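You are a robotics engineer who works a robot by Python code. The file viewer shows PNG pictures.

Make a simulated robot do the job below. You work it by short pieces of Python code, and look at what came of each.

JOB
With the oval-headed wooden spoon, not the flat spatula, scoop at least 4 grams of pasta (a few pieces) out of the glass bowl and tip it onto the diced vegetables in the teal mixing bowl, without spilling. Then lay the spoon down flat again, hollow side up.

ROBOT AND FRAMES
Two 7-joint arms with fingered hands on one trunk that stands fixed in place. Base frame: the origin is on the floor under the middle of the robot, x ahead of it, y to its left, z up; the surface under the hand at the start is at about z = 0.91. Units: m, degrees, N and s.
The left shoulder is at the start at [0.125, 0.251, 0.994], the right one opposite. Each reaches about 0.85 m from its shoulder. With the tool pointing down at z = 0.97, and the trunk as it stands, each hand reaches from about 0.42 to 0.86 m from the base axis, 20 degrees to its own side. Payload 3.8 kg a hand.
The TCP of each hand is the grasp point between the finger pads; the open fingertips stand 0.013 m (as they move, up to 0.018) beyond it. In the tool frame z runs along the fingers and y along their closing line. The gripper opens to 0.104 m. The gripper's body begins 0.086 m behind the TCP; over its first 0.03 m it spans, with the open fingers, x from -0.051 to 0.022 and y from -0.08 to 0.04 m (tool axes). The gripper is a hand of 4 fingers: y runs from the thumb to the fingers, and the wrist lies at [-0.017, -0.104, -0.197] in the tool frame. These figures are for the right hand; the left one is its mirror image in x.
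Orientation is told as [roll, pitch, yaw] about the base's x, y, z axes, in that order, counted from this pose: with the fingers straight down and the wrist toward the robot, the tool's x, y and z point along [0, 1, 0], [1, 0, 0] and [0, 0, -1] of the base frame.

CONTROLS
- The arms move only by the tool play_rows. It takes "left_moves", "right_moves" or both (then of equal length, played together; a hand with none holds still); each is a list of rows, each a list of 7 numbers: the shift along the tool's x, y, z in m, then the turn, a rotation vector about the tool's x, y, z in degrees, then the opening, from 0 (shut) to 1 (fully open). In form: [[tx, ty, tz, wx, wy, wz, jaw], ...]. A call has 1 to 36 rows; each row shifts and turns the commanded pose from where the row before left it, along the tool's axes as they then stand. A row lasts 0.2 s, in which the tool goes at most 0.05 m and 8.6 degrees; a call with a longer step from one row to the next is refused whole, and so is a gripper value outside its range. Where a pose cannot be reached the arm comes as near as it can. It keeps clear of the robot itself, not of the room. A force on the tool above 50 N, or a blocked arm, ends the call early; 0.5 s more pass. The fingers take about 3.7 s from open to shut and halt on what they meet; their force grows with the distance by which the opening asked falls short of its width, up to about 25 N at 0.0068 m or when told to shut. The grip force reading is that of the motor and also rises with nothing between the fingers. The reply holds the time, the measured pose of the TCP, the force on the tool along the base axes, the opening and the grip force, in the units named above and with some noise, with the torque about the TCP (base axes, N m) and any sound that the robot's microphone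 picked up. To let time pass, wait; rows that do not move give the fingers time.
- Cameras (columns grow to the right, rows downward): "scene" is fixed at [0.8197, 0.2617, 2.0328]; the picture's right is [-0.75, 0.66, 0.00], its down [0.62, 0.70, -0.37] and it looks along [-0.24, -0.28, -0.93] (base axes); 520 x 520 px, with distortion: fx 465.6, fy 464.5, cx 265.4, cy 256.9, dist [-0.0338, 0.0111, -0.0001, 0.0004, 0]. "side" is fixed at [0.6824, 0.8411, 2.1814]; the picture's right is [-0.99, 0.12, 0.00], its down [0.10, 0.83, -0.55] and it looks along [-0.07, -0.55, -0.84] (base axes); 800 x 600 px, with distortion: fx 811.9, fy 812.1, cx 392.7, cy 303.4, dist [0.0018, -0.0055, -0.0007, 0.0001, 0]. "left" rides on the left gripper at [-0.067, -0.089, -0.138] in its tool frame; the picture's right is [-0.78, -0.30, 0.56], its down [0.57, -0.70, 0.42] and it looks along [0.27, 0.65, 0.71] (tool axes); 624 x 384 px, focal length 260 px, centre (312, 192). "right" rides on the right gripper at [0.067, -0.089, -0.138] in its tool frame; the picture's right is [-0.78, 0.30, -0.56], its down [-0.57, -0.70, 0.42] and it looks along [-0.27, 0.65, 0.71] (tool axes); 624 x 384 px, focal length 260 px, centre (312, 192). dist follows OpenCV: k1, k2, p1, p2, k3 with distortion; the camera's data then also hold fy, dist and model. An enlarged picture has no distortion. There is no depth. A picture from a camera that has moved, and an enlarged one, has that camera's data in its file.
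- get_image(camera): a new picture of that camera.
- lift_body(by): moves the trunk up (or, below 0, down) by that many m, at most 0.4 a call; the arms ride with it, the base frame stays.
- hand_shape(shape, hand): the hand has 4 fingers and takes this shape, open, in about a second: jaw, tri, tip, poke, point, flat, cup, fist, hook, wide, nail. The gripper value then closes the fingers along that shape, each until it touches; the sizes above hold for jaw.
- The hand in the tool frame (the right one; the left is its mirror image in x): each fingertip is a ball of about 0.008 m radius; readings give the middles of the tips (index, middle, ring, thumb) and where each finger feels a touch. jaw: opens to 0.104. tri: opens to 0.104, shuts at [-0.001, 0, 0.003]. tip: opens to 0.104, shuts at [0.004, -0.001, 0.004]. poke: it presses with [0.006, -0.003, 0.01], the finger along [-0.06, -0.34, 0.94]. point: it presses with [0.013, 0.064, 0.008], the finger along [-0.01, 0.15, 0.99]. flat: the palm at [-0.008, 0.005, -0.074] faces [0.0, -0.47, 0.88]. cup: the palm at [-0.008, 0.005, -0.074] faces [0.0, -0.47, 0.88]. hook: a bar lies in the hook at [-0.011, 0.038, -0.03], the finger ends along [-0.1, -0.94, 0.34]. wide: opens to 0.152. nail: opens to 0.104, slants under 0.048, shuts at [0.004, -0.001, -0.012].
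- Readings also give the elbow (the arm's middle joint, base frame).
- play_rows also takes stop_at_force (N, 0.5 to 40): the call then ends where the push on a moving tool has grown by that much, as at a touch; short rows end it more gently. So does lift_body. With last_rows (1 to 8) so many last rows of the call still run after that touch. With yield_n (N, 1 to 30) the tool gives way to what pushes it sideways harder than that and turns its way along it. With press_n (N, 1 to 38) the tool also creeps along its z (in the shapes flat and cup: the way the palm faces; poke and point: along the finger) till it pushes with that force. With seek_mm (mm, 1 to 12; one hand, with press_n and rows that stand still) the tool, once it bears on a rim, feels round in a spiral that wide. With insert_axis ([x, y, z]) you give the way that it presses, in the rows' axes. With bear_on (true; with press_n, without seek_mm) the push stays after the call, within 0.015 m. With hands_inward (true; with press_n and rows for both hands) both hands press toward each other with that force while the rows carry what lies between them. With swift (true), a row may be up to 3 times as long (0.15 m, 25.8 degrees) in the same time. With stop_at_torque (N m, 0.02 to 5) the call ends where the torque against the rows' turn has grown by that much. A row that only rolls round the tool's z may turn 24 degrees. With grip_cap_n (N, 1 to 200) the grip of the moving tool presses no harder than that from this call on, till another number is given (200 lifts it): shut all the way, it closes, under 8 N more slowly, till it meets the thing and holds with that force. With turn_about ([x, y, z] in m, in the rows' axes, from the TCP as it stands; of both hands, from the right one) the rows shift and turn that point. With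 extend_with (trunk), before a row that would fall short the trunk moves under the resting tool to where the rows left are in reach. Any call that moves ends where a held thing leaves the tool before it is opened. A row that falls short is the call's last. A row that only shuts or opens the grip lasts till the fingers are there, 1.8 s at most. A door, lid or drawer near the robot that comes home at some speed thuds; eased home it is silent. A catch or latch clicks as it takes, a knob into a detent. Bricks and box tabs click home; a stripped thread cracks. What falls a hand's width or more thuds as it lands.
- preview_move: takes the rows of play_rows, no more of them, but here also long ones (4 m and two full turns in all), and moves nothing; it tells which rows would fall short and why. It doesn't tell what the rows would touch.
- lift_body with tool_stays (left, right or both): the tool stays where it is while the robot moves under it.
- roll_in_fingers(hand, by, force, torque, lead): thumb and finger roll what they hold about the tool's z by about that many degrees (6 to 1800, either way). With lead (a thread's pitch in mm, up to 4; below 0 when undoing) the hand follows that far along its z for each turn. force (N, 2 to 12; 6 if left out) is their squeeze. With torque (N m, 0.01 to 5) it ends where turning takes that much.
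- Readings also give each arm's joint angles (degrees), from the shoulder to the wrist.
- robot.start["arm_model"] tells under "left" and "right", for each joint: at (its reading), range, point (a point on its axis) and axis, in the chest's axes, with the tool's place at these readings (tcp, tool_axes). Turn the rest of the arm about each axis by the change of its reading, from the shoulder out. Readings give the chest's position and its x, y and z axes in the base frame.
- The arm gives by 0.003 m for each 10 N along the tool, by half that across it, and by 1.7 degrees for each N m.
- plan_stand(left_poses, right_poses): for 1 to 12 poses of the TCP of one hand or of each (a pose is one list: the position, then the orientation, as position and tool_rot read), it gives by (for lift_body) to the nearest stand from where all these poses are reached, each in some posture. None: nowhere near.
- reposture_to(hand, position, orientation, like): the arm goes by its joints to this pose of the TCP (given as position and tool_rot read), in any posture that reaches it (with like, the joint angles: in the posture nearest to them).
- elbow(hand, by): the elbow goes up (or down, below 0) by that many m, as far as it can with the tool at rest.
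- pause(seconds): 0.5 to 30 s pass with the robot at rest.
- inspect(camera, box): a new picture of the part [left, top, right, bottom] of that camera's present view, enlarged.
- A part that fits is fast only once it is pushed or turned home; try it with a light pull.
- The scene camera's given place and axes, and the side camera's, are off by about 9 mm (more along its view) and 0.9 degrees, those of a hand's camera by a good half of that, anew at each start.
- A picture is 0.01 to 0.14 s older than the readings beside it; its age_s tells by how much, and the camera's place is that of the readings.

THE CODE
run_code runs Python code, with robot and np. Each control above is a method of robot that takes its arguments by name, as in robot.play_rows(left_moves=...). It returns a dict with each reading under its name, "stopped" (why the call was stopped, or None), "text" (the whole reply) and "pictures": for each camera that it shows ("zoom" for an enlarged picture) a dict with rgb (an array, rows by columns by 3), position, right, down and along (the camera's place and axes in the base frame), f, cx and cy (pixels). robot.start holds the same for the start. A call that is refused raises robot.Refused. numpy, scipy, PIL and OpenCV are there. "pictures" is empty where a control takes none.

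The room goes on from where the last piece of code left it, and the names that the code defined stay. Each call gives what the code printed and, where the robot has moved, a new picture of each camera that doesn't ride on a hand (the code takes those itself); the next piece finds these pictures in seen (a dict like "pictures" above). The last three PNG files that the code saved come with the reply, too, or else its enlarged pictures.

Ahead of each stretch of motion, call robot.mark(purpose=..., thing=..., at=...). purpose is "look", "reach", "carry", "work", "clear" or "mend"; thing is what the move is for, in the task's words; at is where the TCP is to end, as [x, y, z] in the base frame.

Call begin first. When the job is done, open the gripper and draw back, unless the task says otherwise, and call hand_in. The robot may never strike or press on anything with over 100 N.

Request:
begin()

```text
The code runs in /workdir/runs/start0.
clock: 0.0
left_position: [0.5118, 0.2337, 1.1708]
left_tool_rot: [0.0, 0.1, 0.0]
left_ft_force: [0.5, 0.2, 0.7]
left_torque: [-0.01, -0.04, -0.02]
left_grip_width: 0.1036
left_grasp_force: 0.1
left_shape: jaw
left_fingertips: [[-0.0115, 0.0588, 0.003], [0.0106, 0.0601, 0.0047], [0.0344, 0.06, 0.0003], [0.0002, -0.0594, 0.0013]]
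left_joint angles: [141.8, 41.4, -63.4, 93.8, 90.4, -115.5, 52.2]
left_elbow: [0.3291, 0.4442, 1.1553]
right_position: [0.5537, -0.2246, 1.1668]
right_tool_rot: [0.1, 0.1, 0.0]
right_ft_force: [0.0, -1.0, 0.4]
right_torque: [-0.01, 0.01, -0.01]
right_grip_width: 0.1037
right_grasp_force: 0.0
right_shape: jaw
right_fingertips: [[0.0111, 0.0587, 0.0032], [-0.0108, 0.0595, 0.0038], [-0.0349, 0.0583, 0.0], [0.0003, -0.0606, 0.0009]]
right_joint angles: [136.3, 36.3, -59.7, 87.1, 82.2, -115.5, 47.4]
right_elbow: [0.3525, -0.4215, 1.1416]
trunk travel left (down, up): [-0.149, 0.607]
chest position: [0.109, -0.0005, 0.9981]
chest axes: [[0.9586, -0.0002, -0.2849], [0.0002, 1.0, -0.0001], [0.2849, 0.0, 0.9586]]
at 0 s; pictures: scene, side
```

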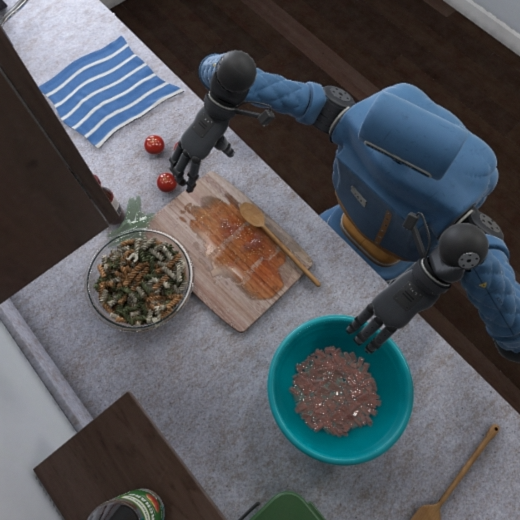

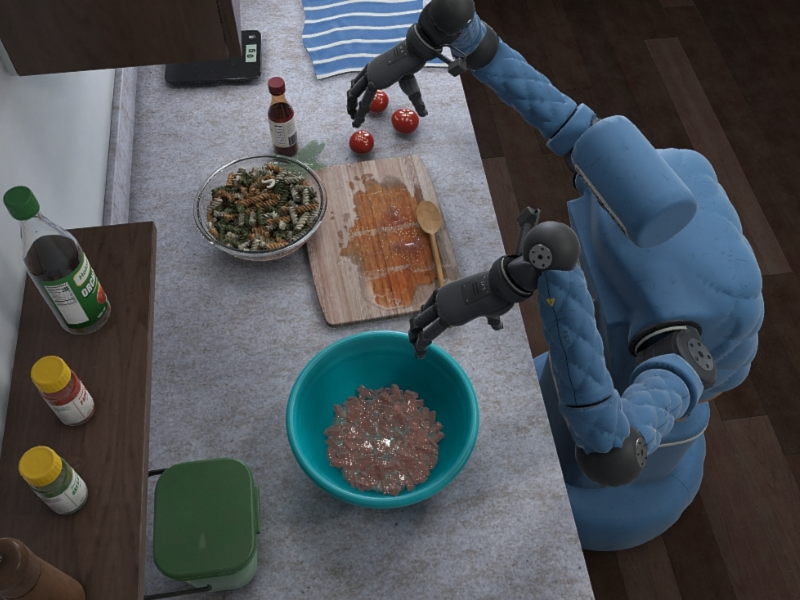

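```python
print(robot.start.keys())
for k,v in robot.start.items():
    if k not in('pictures','text'): print(k,v)
for c,p in robot.start['pictures'].items():
    print(c,{k:(v if k!='rgb' else v.shape) for k,v in p.items()})
r1=robot.inspect(camera='scene',box=[220,185,340,305])
r2=robot.inspect(camera='side',box=[380,180,500,300])
print(r1['text']); print({k:(v if k!='rgb' else v.shape) for k,v in r1['pictures']['zoom'].items()})
print(r2['text']); print({k:(v if k!='rgb' else v.shape) for k,v in r2['pictures']['zoom'].items()})
```

```text
dict_keys(['stopped', 'text', 'clock', 'left_position', 'left_tool_rot', 'left_ft_force', 'left_torque', 'left_grip_width', 'left_grasp_force', 'left_shape', 'left_fingertips', 'left_joint angles', 'left_elbow', 'right_position', 'right_tool_rot', 'right_ft_force', 'right_torque', 'right_grip_width', 'right_grasp_force', 'right_shape', 'right_fingertips', 'right_joint angles', 'right_elbow', 'trunk travel left (down, up)', 'chest position', 'chest axes', 'pictures', 'arm_model'])
stopped None
clock 0.0
left_position [0.5118, 0.2337, 1.1708]
left_tool_rot [0.0, 0.1, 0.0]
left_ft_force [0.5, 0.2, 0.7]
left_torque [-0.01, -0.04, -0.02]
left_grip_width 0.1036
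left_grasp_force 0.1
left_shape jaw
left_fingertips [[-0.0115, 0.0588, 0.003], [0.0106, 0.0601, 0.0047], [0.0344, 0.06, 0.0003], [0.0002, -0.0594, 0.0013]]
left_joint angles [141.8, 41.4, -63.4, 93.8, 90.4, -115.5, 52.2]
left_elbow [0.3291, 0.4442, 1.1553]
right_position [0.5537, -0.2246, 1.1668]
right_tool_rot [0.1, 0.1, 0.0]
right_ft_force [0.0, -1.0, 0.4]
right_torque [-0.01, 0.01, -0.01]
right_grip_width 0.1037
right_grasp_force 0.0
right_shape jaw
right_fingertips [[0.0111, 0.0587, 0.0032], [-0.0108, 0.0595, 0.0038], [-0.0349, 0.0583, 0.0], [0.0003, -0.0606, 0.0009]]
right_joint angles [136.3, 36.3, -59.7, 87.1, 82.2, -115.5, 47.4]
right_elbow [0.3525, -0.4215, 1.1416]
trunk travel left (down, up) [-0.149, 0.607]
chest position [0.109, -0.0005, 0.9981]
chest axes [[0.9586, -0.0002, -0.2849], [0.0002, 1.0, -0.0001], [0.2849, 0.0, 0.9586]]
arm_model {'left': {'at': [141.81, 41.37, -63.43, 93.79, 90.4, -115.51, 52.22], 'range': [[-66.0, 170.0], [-23.0, 147.0], [-147.0, 147.0], [2.0, 144.0], [-164.0, 164.0], [-115.0, 115.0], [-172.0, 172.0]], 'point': [[0.0151, 0.1816, 0.0], [0.0151, 0.2506, 0.0], [0.0597, 0.3145, 0.0573], [0.1641, 0.4438, 0.2128], [0.1759, 0.394, 0.2985], [0.1718, 0.2497, 0.4402], [0.2162, 0.2497, 0.4077]], 'axis': [[0.0, -1.0, -0.0001], [-0.7888, -0.0001, 0.6146], [-0.4612, -0.6609, -0.592], [0.8872, -0.3356, -0.3165], [0.02, 0.7134, -0.7004], [-0.467, -0.6128, -0.6375], [-0.8065, -0.0005, 0.5913]], 'slides': [False, False, False, False, False, False, False], 'tcp': [0.3285, 0.233, 0.2821], 'tool_axes': [[-0.0004, 1.0, 0.0002], [0.9576, 0.0004, 0.2883], [0.2883, 0.0003, -0.9576]]}, 'right': {'at': [136.32, 36.32, -59.71, 87.12, 82.2, -115.54, 47.45], 'range': [[-66.0, 170.0], [-23.0, 147.0], [-147.0, 147.0], [2.0, 144.0], [-164.0, 164.0], [-115.0, 115.0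], [-172.0, 172.0]], 'point': [[0.0151, -0.1817, 0.0], [0.0151, -0.2507, 0.0], [0.0687, -0.308, 0.0566], [0.1932, -0.4211, 0.2099], [0.2108, -0.3763, 0.2973], [0.2134, -0.2417, 0.4484], [0.2578, -0.2417, 0.4159]], 'axis': [[0.0, -1.0, -0.0001], [0.7264, 0.0001, -0.6872], [0.5538, -0.5923, 0.5853], [-0.8325, -0.4065, 0.3763], [0.0129, 0.665, 0.7467], [0.4357, -0.6759, 0.5944], [0.8065, -0.0001, -0.5913]], 'slides': [False, False, False, False, False, False, False], 'tcp': [0.3701, -0.225, 0.2903], 'tool_axes': [[-0.0002, 1.0, -0.0004], [0.9576, 0.0004, 0.2882], [0.2882, -0.0003, -0.9576]]}}
scene {'position': array([0.8197, 0.2617, 2.0328]), 'right': array([-0.7475,  0.6642,  0.    ]), 'down': array([ 0.6176,  0.6951, -0.3681]), 'along': array([-0.2445, -0.2752, -0.9298]), 'f': 465.6, 'cx': 265.4, 'cy': 256.9, 'fy': 464.5, 'dist': array([-0.0338,  0.0111, -0.0001,  0.0004,  0.    ]), 'model': 'radial', 'age_s': 0.102, 'rgb': (520, 520, 3)}
right {'position': array([ 0.4645, -0.1581,  1.306 ]), 'right': array([ 0.2972, -0.7756,  0.5569]), 'down': array([-0.7004, -0.5735, -0.4248]), 'along': array([ 0.6489, -0.2638, -0.7137]), 'f': 260.1, 'cx': 312.0, 'cy': 192.0, 'age_s': 0.129, 'rgb': (384, 624, 3)}
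left {'position': array([0.4214, 0.1653, 1.3103]), 'right': array([-0.2975, -0.7765, -0.5554]), 'down': array([-0.702 ,  0.5723, -0.4239]), 'along': array([ 0.647 ,  0.2638, -0.7153]), 'f': 260.1, 'cx': 312.0, 'cy': 192.0, 'age_s': 0.099, 'rgb': (384, 624, 3)}
side {'position': array([0.6824, 0.8411, 2.1814]), 'right': array([-0.9925,  0.1226,  0.    ]), 'down': array([ 0.1024,  0.8289, -0.55  ]), 'along': array([-0.0674, -0.5458, -0.8352]), 'f': 811.9, 'cx': 392.7, 'cy': 303.4, 'fy': 812.1, 'dist': array([ 0.0018, -0.0055, -0.0007,  0.0001,  0.    ]), 'model': 'radial', 'age_s': 0.128, 'rgb': (600, 800, 3)}
4.32 times; it has an f, cx and cy of its own
{'position': array([0.8197, 0.2617, 2.0328]), 'right': array([-0.7475,  0.6642,  0.    ]), 'down': array([ 0.6176,  0.6951, -0.3681]), 'along': array([-0.2445, -0.2752, -0.9298]), 'f': 2010.2, 'cx': 196.9, 'cy': 311.6, 'age_s': 0.102, 'rgb': (520, 520, 3)}
5.01 times; it has an f, cx and cy of its own
{'position': array([0.6824, 0.8411, 2.1814]), 'right': array([-0.9925,  0.1226,  0.    ]), 'down': array([ 0.1024,  0.8289, -0.55  ]), 'along': array([-0.0674, -0.5458, -0.8352]), 'f': 4070.7, 'cx': 162.6, 'cy': 618.3, 'age_s': 0.128, 'rgb': (602, 800, 3)}
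at 0 s; pictures: 002_zoom.png, 003_zoom.png
```

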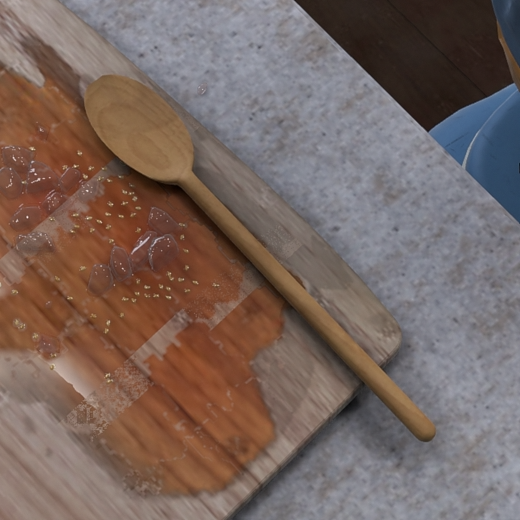

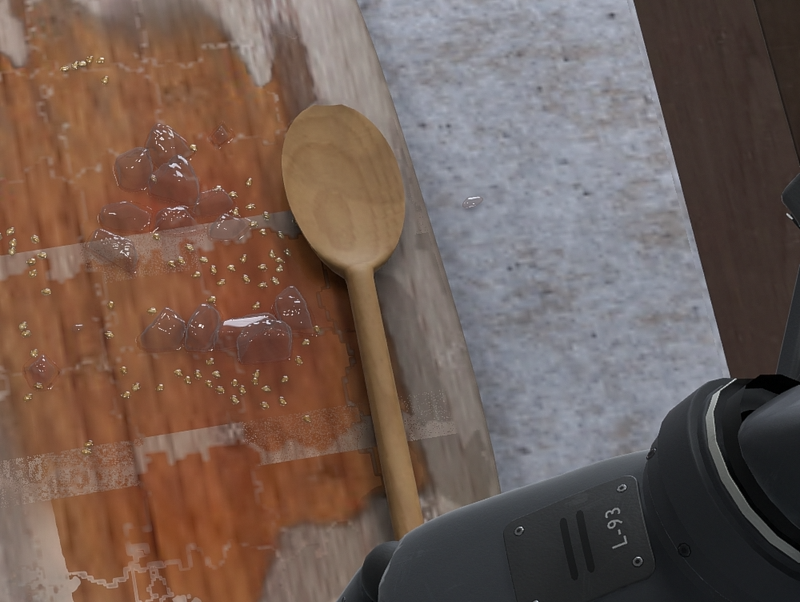

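```python
from PIL import Image
import cv2
Z={}
Z['spoon_scene']=r1['pictures']['zoom']; Z['spoon_side']=r2['pictures']['zoom']
P0=robot.start['pictures']
def save(p,name,s=1):
    im=Image.fromarray(p['rgb'] if isinstance(p,dict) else p)
    if s!=1: im=im.resize((int(im.width*s),int(im.height*s)),Image.LANCZOS)
    im.save(name)
r=robot.inspect(camera='left',box=[0,0,624,384]); Z['L0']=r['pictures']['zoom']
r=robot.inspect(camera='right',box=[0,0,624,384]); Z['R0']=r['pictures']['zoom']
save(Z['L0'],'L0.png',2); save(Z['R0'],'R0.png',2)
print({k:(v if k!='rgb' else v.shape) for k,v in Z['L0'].items()})
```

```text
{'position': array([0.4214, 0.1653, 1.3103]), 'right': array([-0.2975, -0.7765, -0.5554]), 'down': array([-0.702 ,  0.5723, -0.4239]), 'along': array([ 0.647 ,  0.2638, -0.7153]), 'f': 260.1, 'cx': 312.0, 'cy': 192.0, 'age_s': 0.099, 'rgb': (384, 624, 3)}
at 0 s; pictures: L0.png, R0.png
```

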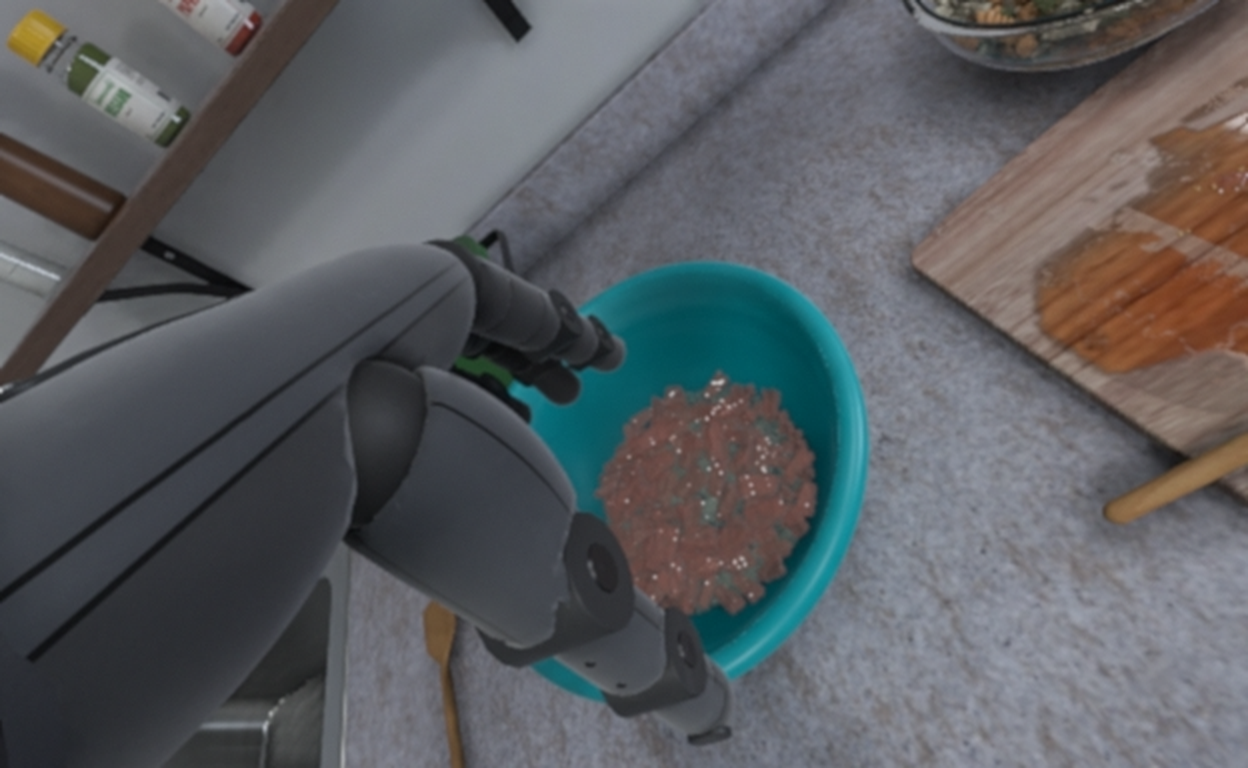

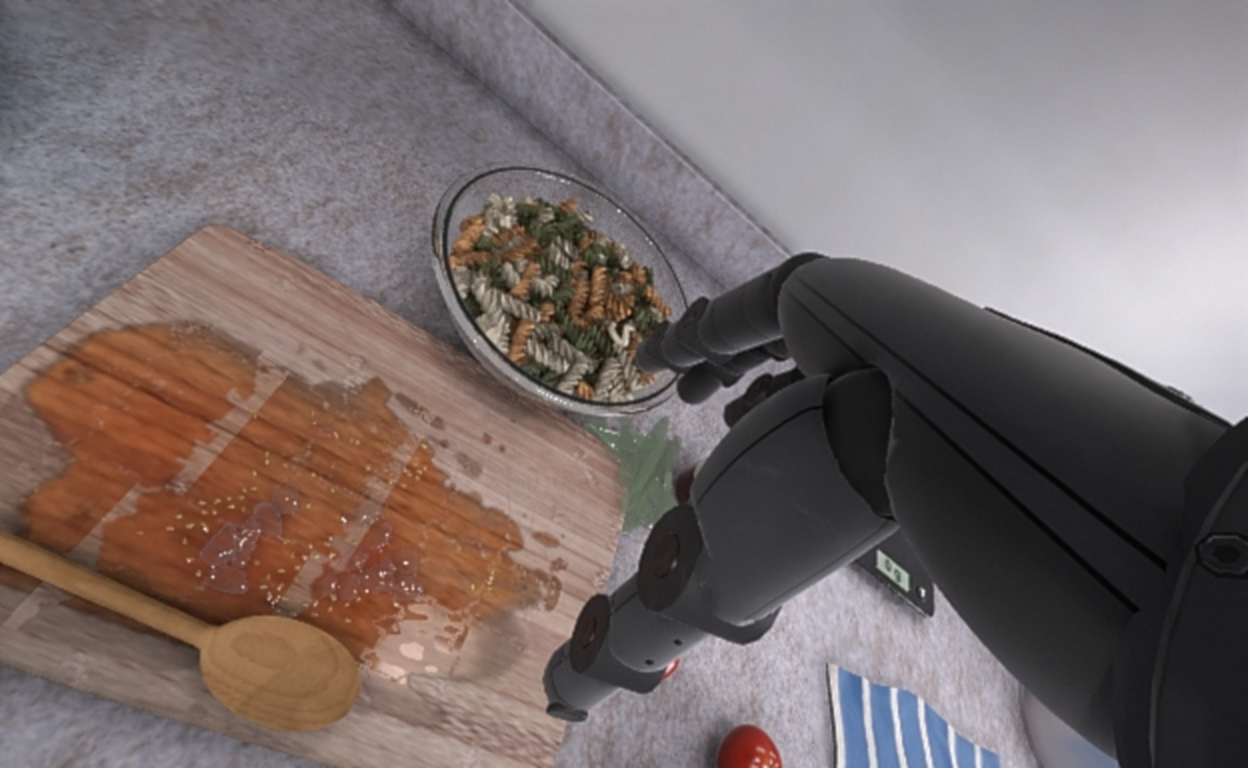

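```python
Z['gb_scene']=robot.inspect(camera='scene',box=[75,215,205,345])['pictures']['zoom']
Z['gb_side']=robot.inspect(camera='side',box=[180,145,340,265])['pictures']['zoom']
save(Z['gb_scene'],'a.png',2); save(Z['gb_side'],'b.png',1.5)
```

```text
at 0 s; pictures: a.png, b.png
```

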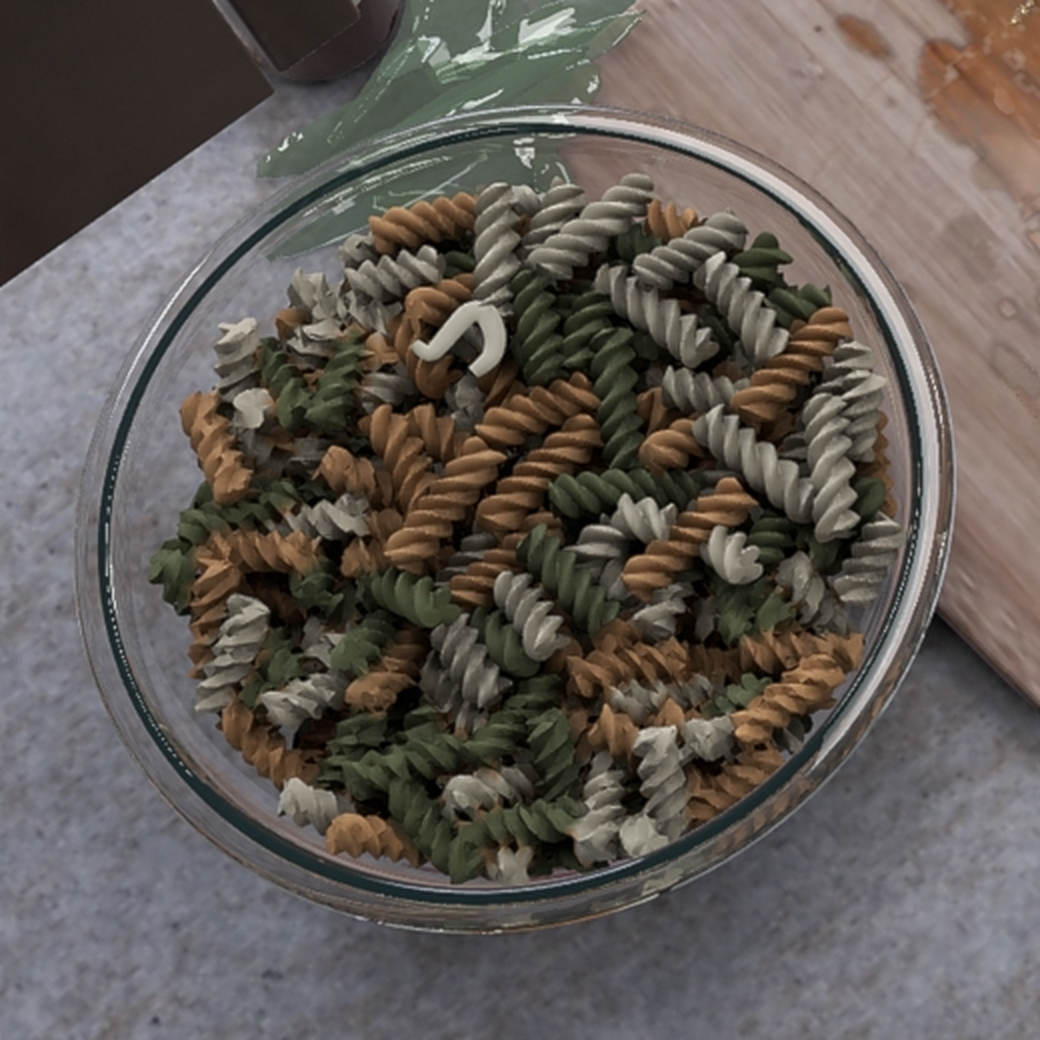

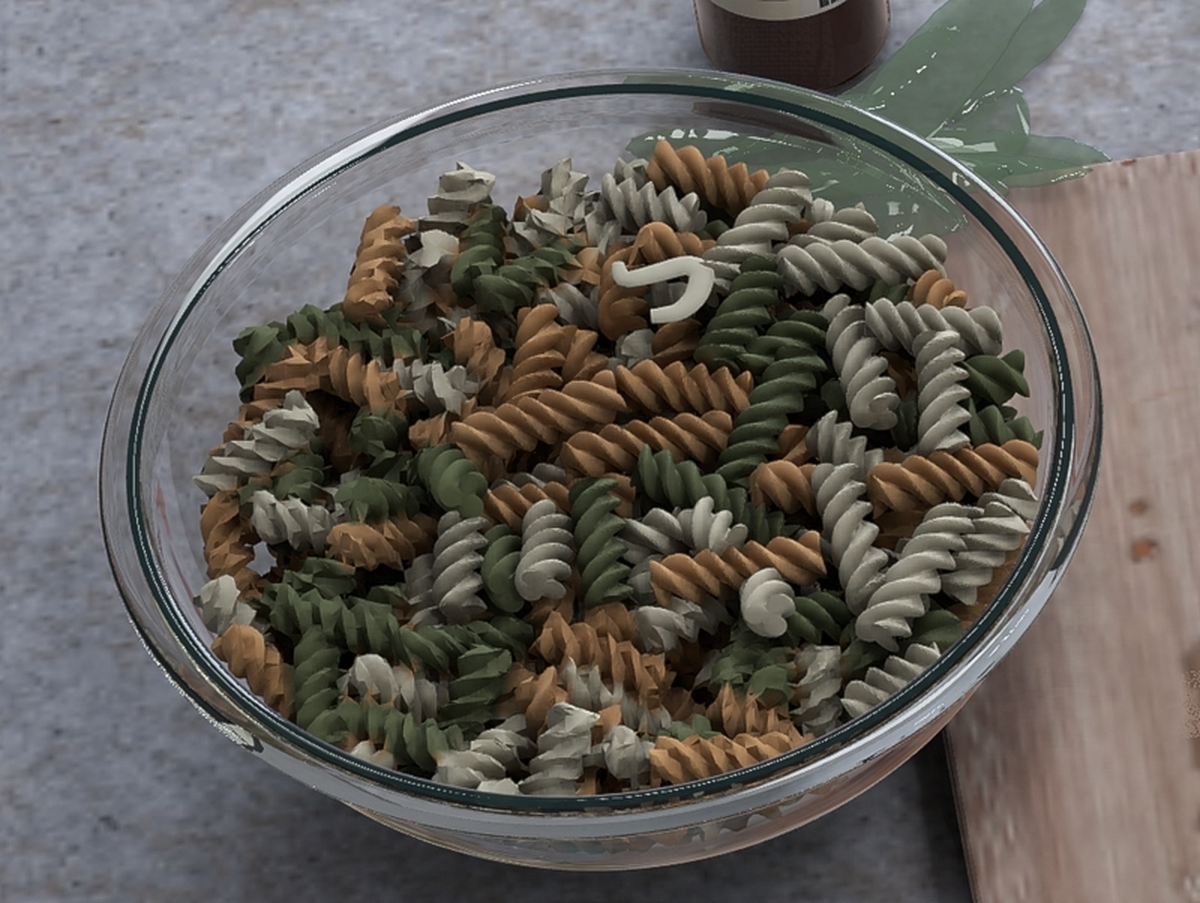

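```python
from scipy.spatial.transform import Rotation as Rot
def mosaic(cam,W,H,s,tw,th,box=None):
    base=P0[cam]
    x0,y0,x1,y1=box if box else (0,0,W,H)
    out=None
    for yy in np.unique(np.clip(np.arange(y0,y1,th-10),0,H-th)):
        for xx in np.unique(np.clip(np.arange(x0,x1,tw-10),0,W-tw)):
            z=robot.inspect(camera=cam,box=[int(xx),int(yy),int(xx+tw),int(yy+th)])['pictures']['zoom']
            if out is None:
                F=base['f']*s; CX=(base['cx']-x0)*s; CY=(base['cy']-y0)*s
                out=np.zeros((int((y1-y0)*s),int((x1-x0)*s),3),np.uint8)
                info={k:z[k] for k in('position','right','down','along')}
            k=F/z['f']
            M=np.array([[k,0,CX-k*z['cx']+0.5*k-0.5],[0,k,CY-k*z['cy']+0.5*k-0.5]])
            w=cv2.warpAffine(z['rgb'],M,(out.shape[1],out.shape[0]),flags=cv2.INTER_CUBIC)
            m=cv2.warpAffine(np.ones(z['rgb'].shape[:2],np.uint8),M,(out.shape[1],out.shape[0]),flags=cv2.INTER_NEAREST)
            m=cv2.erode(m,np.ones((5,5),np.uint8))>0
            out[m]=w[m]
    info.update(f=F,cx=CX,cy=CY,rgb=out)
    return info
import time
t=time.time()
M={}
M['scene']=mosaic('scene',520,520,3,173,173); print(time.time()-t)
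M['side']=mosaic('side',800,600,2.5,320,240,box=(100,0,620,600)); print(time.time()-t)
M['left']=mosaic('left',624,384,2,322,198); print(time.time()-t)
M['right']=mosaic('right',624,384,2,322,198); print(time.time()-t)
save(M['scene'],'a.png'); save(M['side'],'b.png'); save(M['right'],'c.png')
```

```text
21.002657413482666
33.21323537826538
37.37355971336365
42.08887505531311
at 0 s; pictures: a.png, b.png, c.png
```

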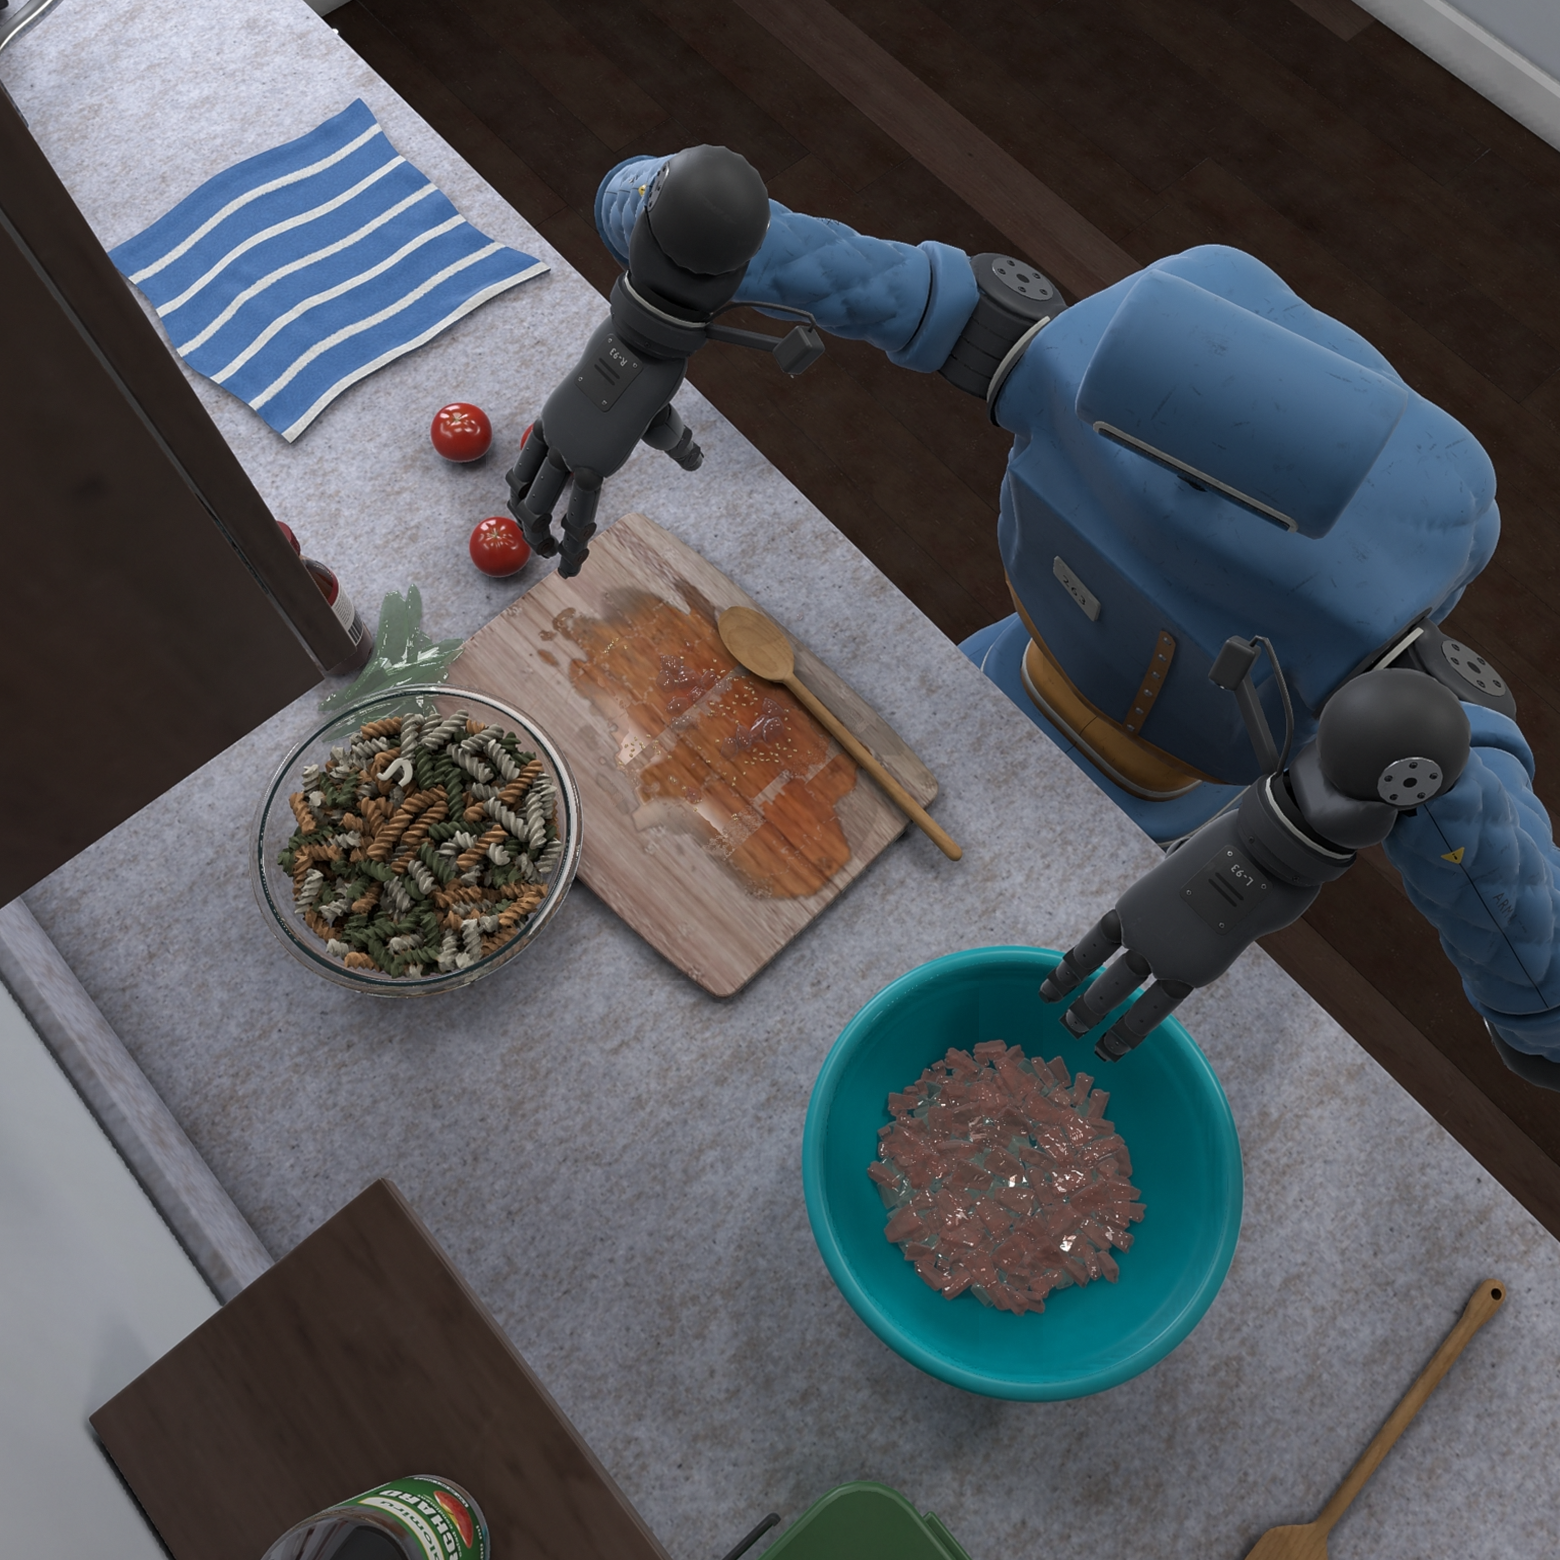

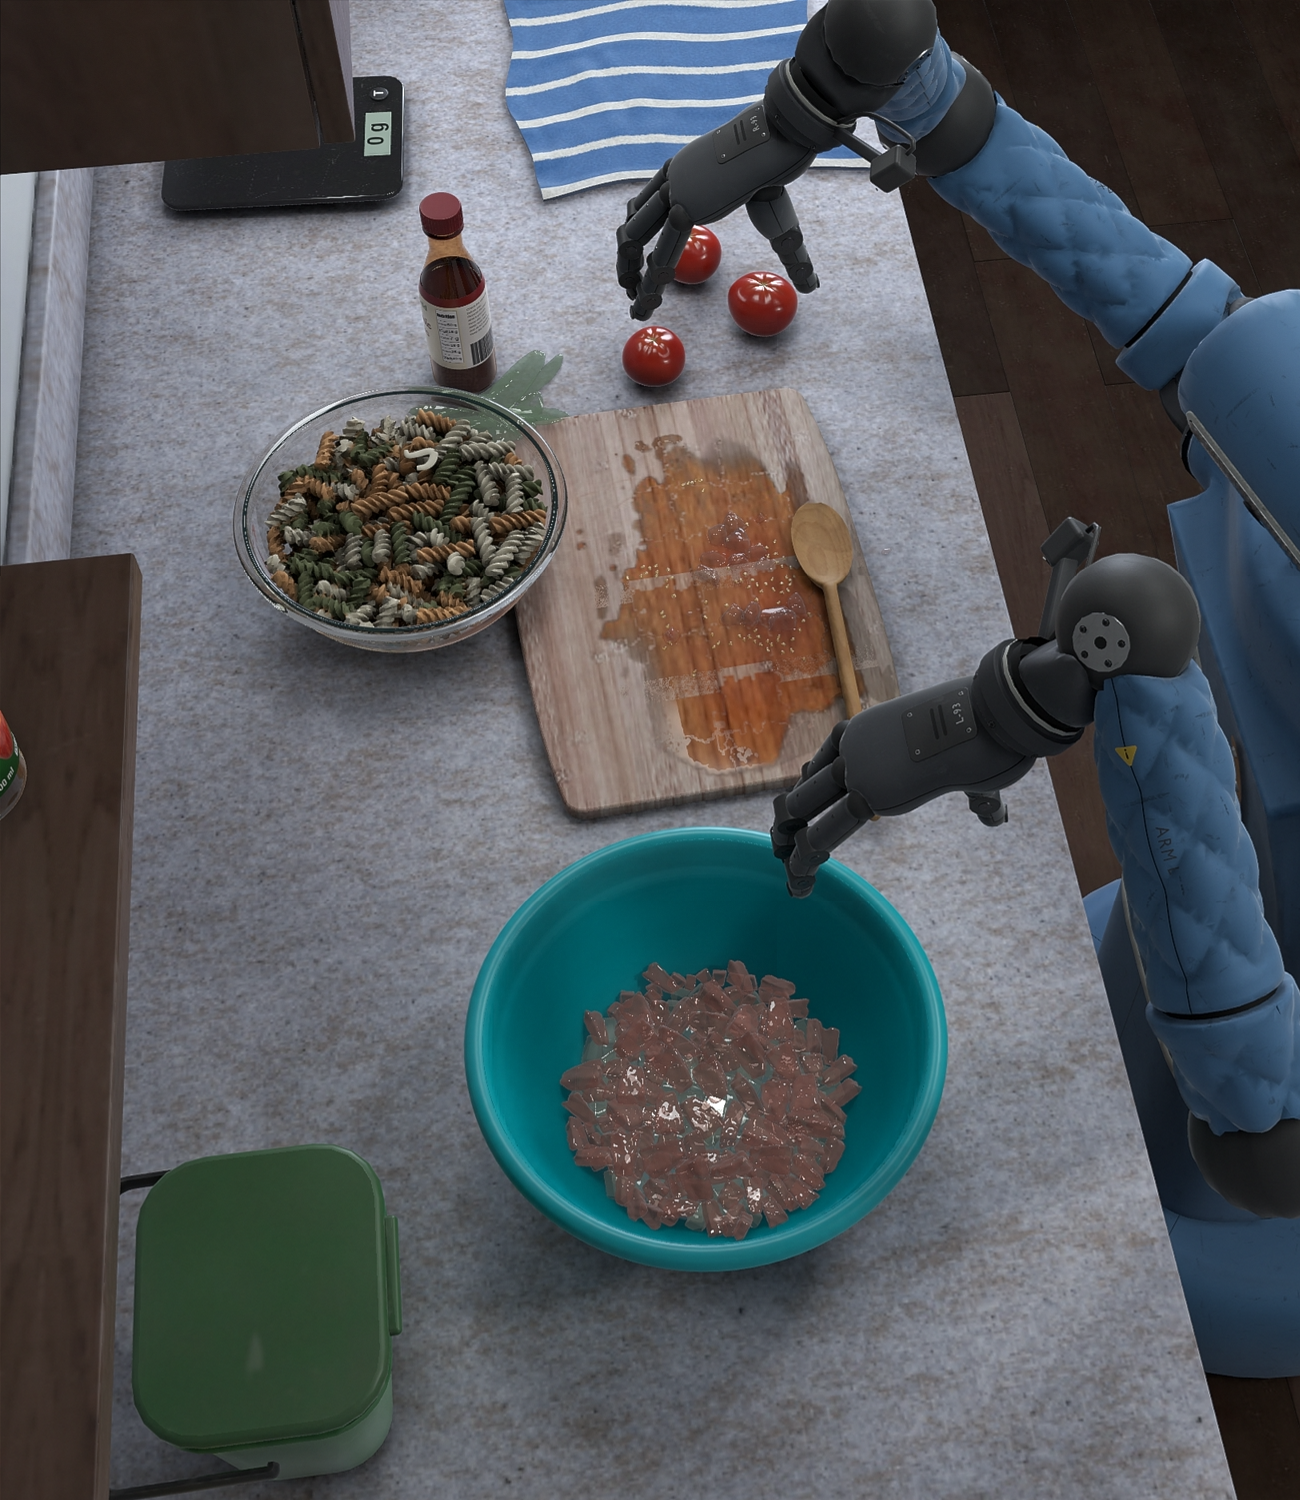

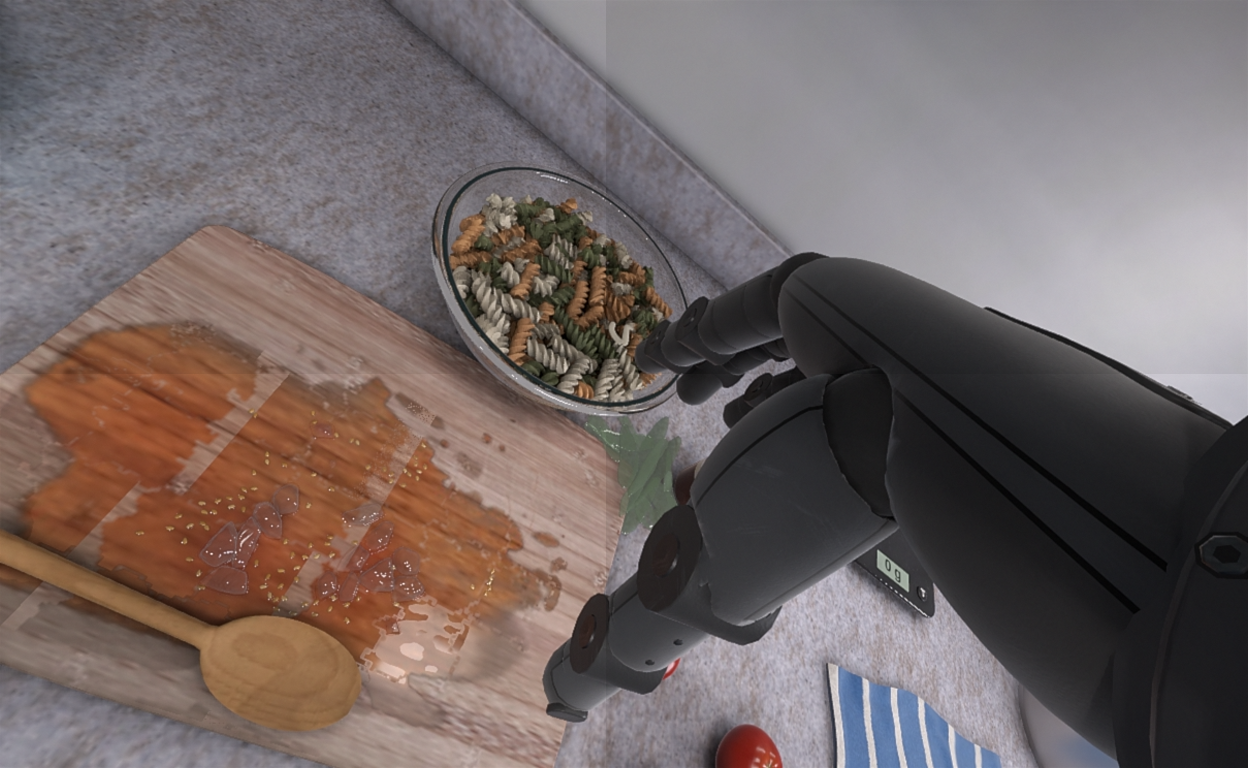

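```python
def Rc(p): 
    R=np.array([p['right'],p['down'],p['along']],float).T
    u,s,vt=np.linalg.svd(R); return u@vt
def proj(p,X):
    X=np.atleast_2d(X); q=(X-p['position'])@Rc(p)
    return np.c_[p['f']*q[:,0]/q[:,2]+p['cx']-0.5,p['f']*q[:,1]/q[:,2]+p['cy']-0.5]
def ray(p,uv):
    uv=np.atleast_2d(uv).astype(float)
    d=np.c_[(uv[:,0]+0.5-p['cx'])/p['f'],(uv[:,1]+0.5-p['cy'])/p['f'],np.ones(len(uv))]@Rc(p).T
    return d/np.linalg.norm(d,axis=1)[:,None]
def onz(p,uv,z):
    d=ray(p,uv); return p['position']+d*((z-p['position'][2])/d[:,2])[:,None]
def tri(obs):
    A=np.zeros((3,3));b=np.zeros(3)
    for p,uv in obs:
        d=ray(p,uv)[0]; Q=np.eye(3)-np.outer(d,d); A+=Q; b+=Q@p['position']
    X=np.linalg.solve(A,b)
    return X,[float(np.round(np.linalg.norm(np.cross(X-p['position'],ray(p,uv)[0]))*1000,1)) for p,uv in obs]
def ortho(p,z,xr=(0.3,1.05),yr=(-0.7,0.7),res=0.001):
    xs=np.arange(xr[1],xr[0],-res); ys=np.arange(yr[1],yr[0],-res)
    Y,X=np.meshgrid(ys,xs)
    Pn=np.c_[X.ravel(),Y.ravel(),np.full(X.size,z)]
    uv=proj(p,Pn); q=(Pn-p['position'])@Rc(p)
    uv[q[:,2]<0.02]=-10
    uv=uv.reshape(X.shape+(2,)).astype(np.float32)
    return cv2.remap(p['rgb'],uv[...,0],uv[...,1],cv2.INTER_LINEAR),uv
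O={c:ortho(M[c],0.915) for c in M}
sift=cv2.SIFT_create(contrastThreshold=0.01)
KP={}
for c in M:
    g=cv2.cvtColor(O[c][0],cv2.COLOR_RGB2GRAY)
    g=cv2.createCLAHE(3,(16,16)).apply(cv2.GaussianBlur(g,(0,0),0.8))
    KP[c]=sift.detectAndCompute(g,None)
import itertools
matches=[]
for a,b in itertools.combinations(M,2):
    ms=cv2.BFMatcher().knnMatch(KP[a][1],KP[b][1],k=2)
    good=[m for m,n in ms if m.distance<0.7*n.distance]
    pa=np.array([KP[a][0][m.queryIdx].pt for m in good]); pb=np.array([KP[b][0][m.trainIdx].pt for m in good])
    ok=np.linalg.norm(pa-pb,axis=1)<70
    pa,pb=pa[ok],pb[ok]
    H,inl=cv2.findHomography(pa,pb,cv2.RANSAC,6.0)
    inl=inl.ravel()>0; pa,pb=pa[inl],pb[inl]
    print(a,b,len(good),len(pa),np.median(pa-pb,axis=0))
    f=lambda c,pt: proj(M[c],np.c_[1.05-pt[:,1]*0.001,0.7-pt[:,0]*0.001,np.full(len(pt),0.915)])
    matches.append((a,b,f(a,pa),f(b,pb)))
save(np.vstack([O['scene'][0],O['side'][0]]),'a.png'); save(np.vstack([O['left'][0],O['right'][0]]),'b.png')
```

```text
scene side 7354 6772 [10.77734375 -1.2157135 ]
scene left 1844 1541 [-1.61303711 -8.20476532]
scene right 2613 2381 [-4.14343262 -5.15484619]
side left 1422 1196 [-11.61074829  -6.89706421]
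side right 2371 1759 [-16.1796875   -3.82653809]
left right 1321 1078 [-4.68621826  2.78132629]
at 0 s; pictures: a.png, b.png
```

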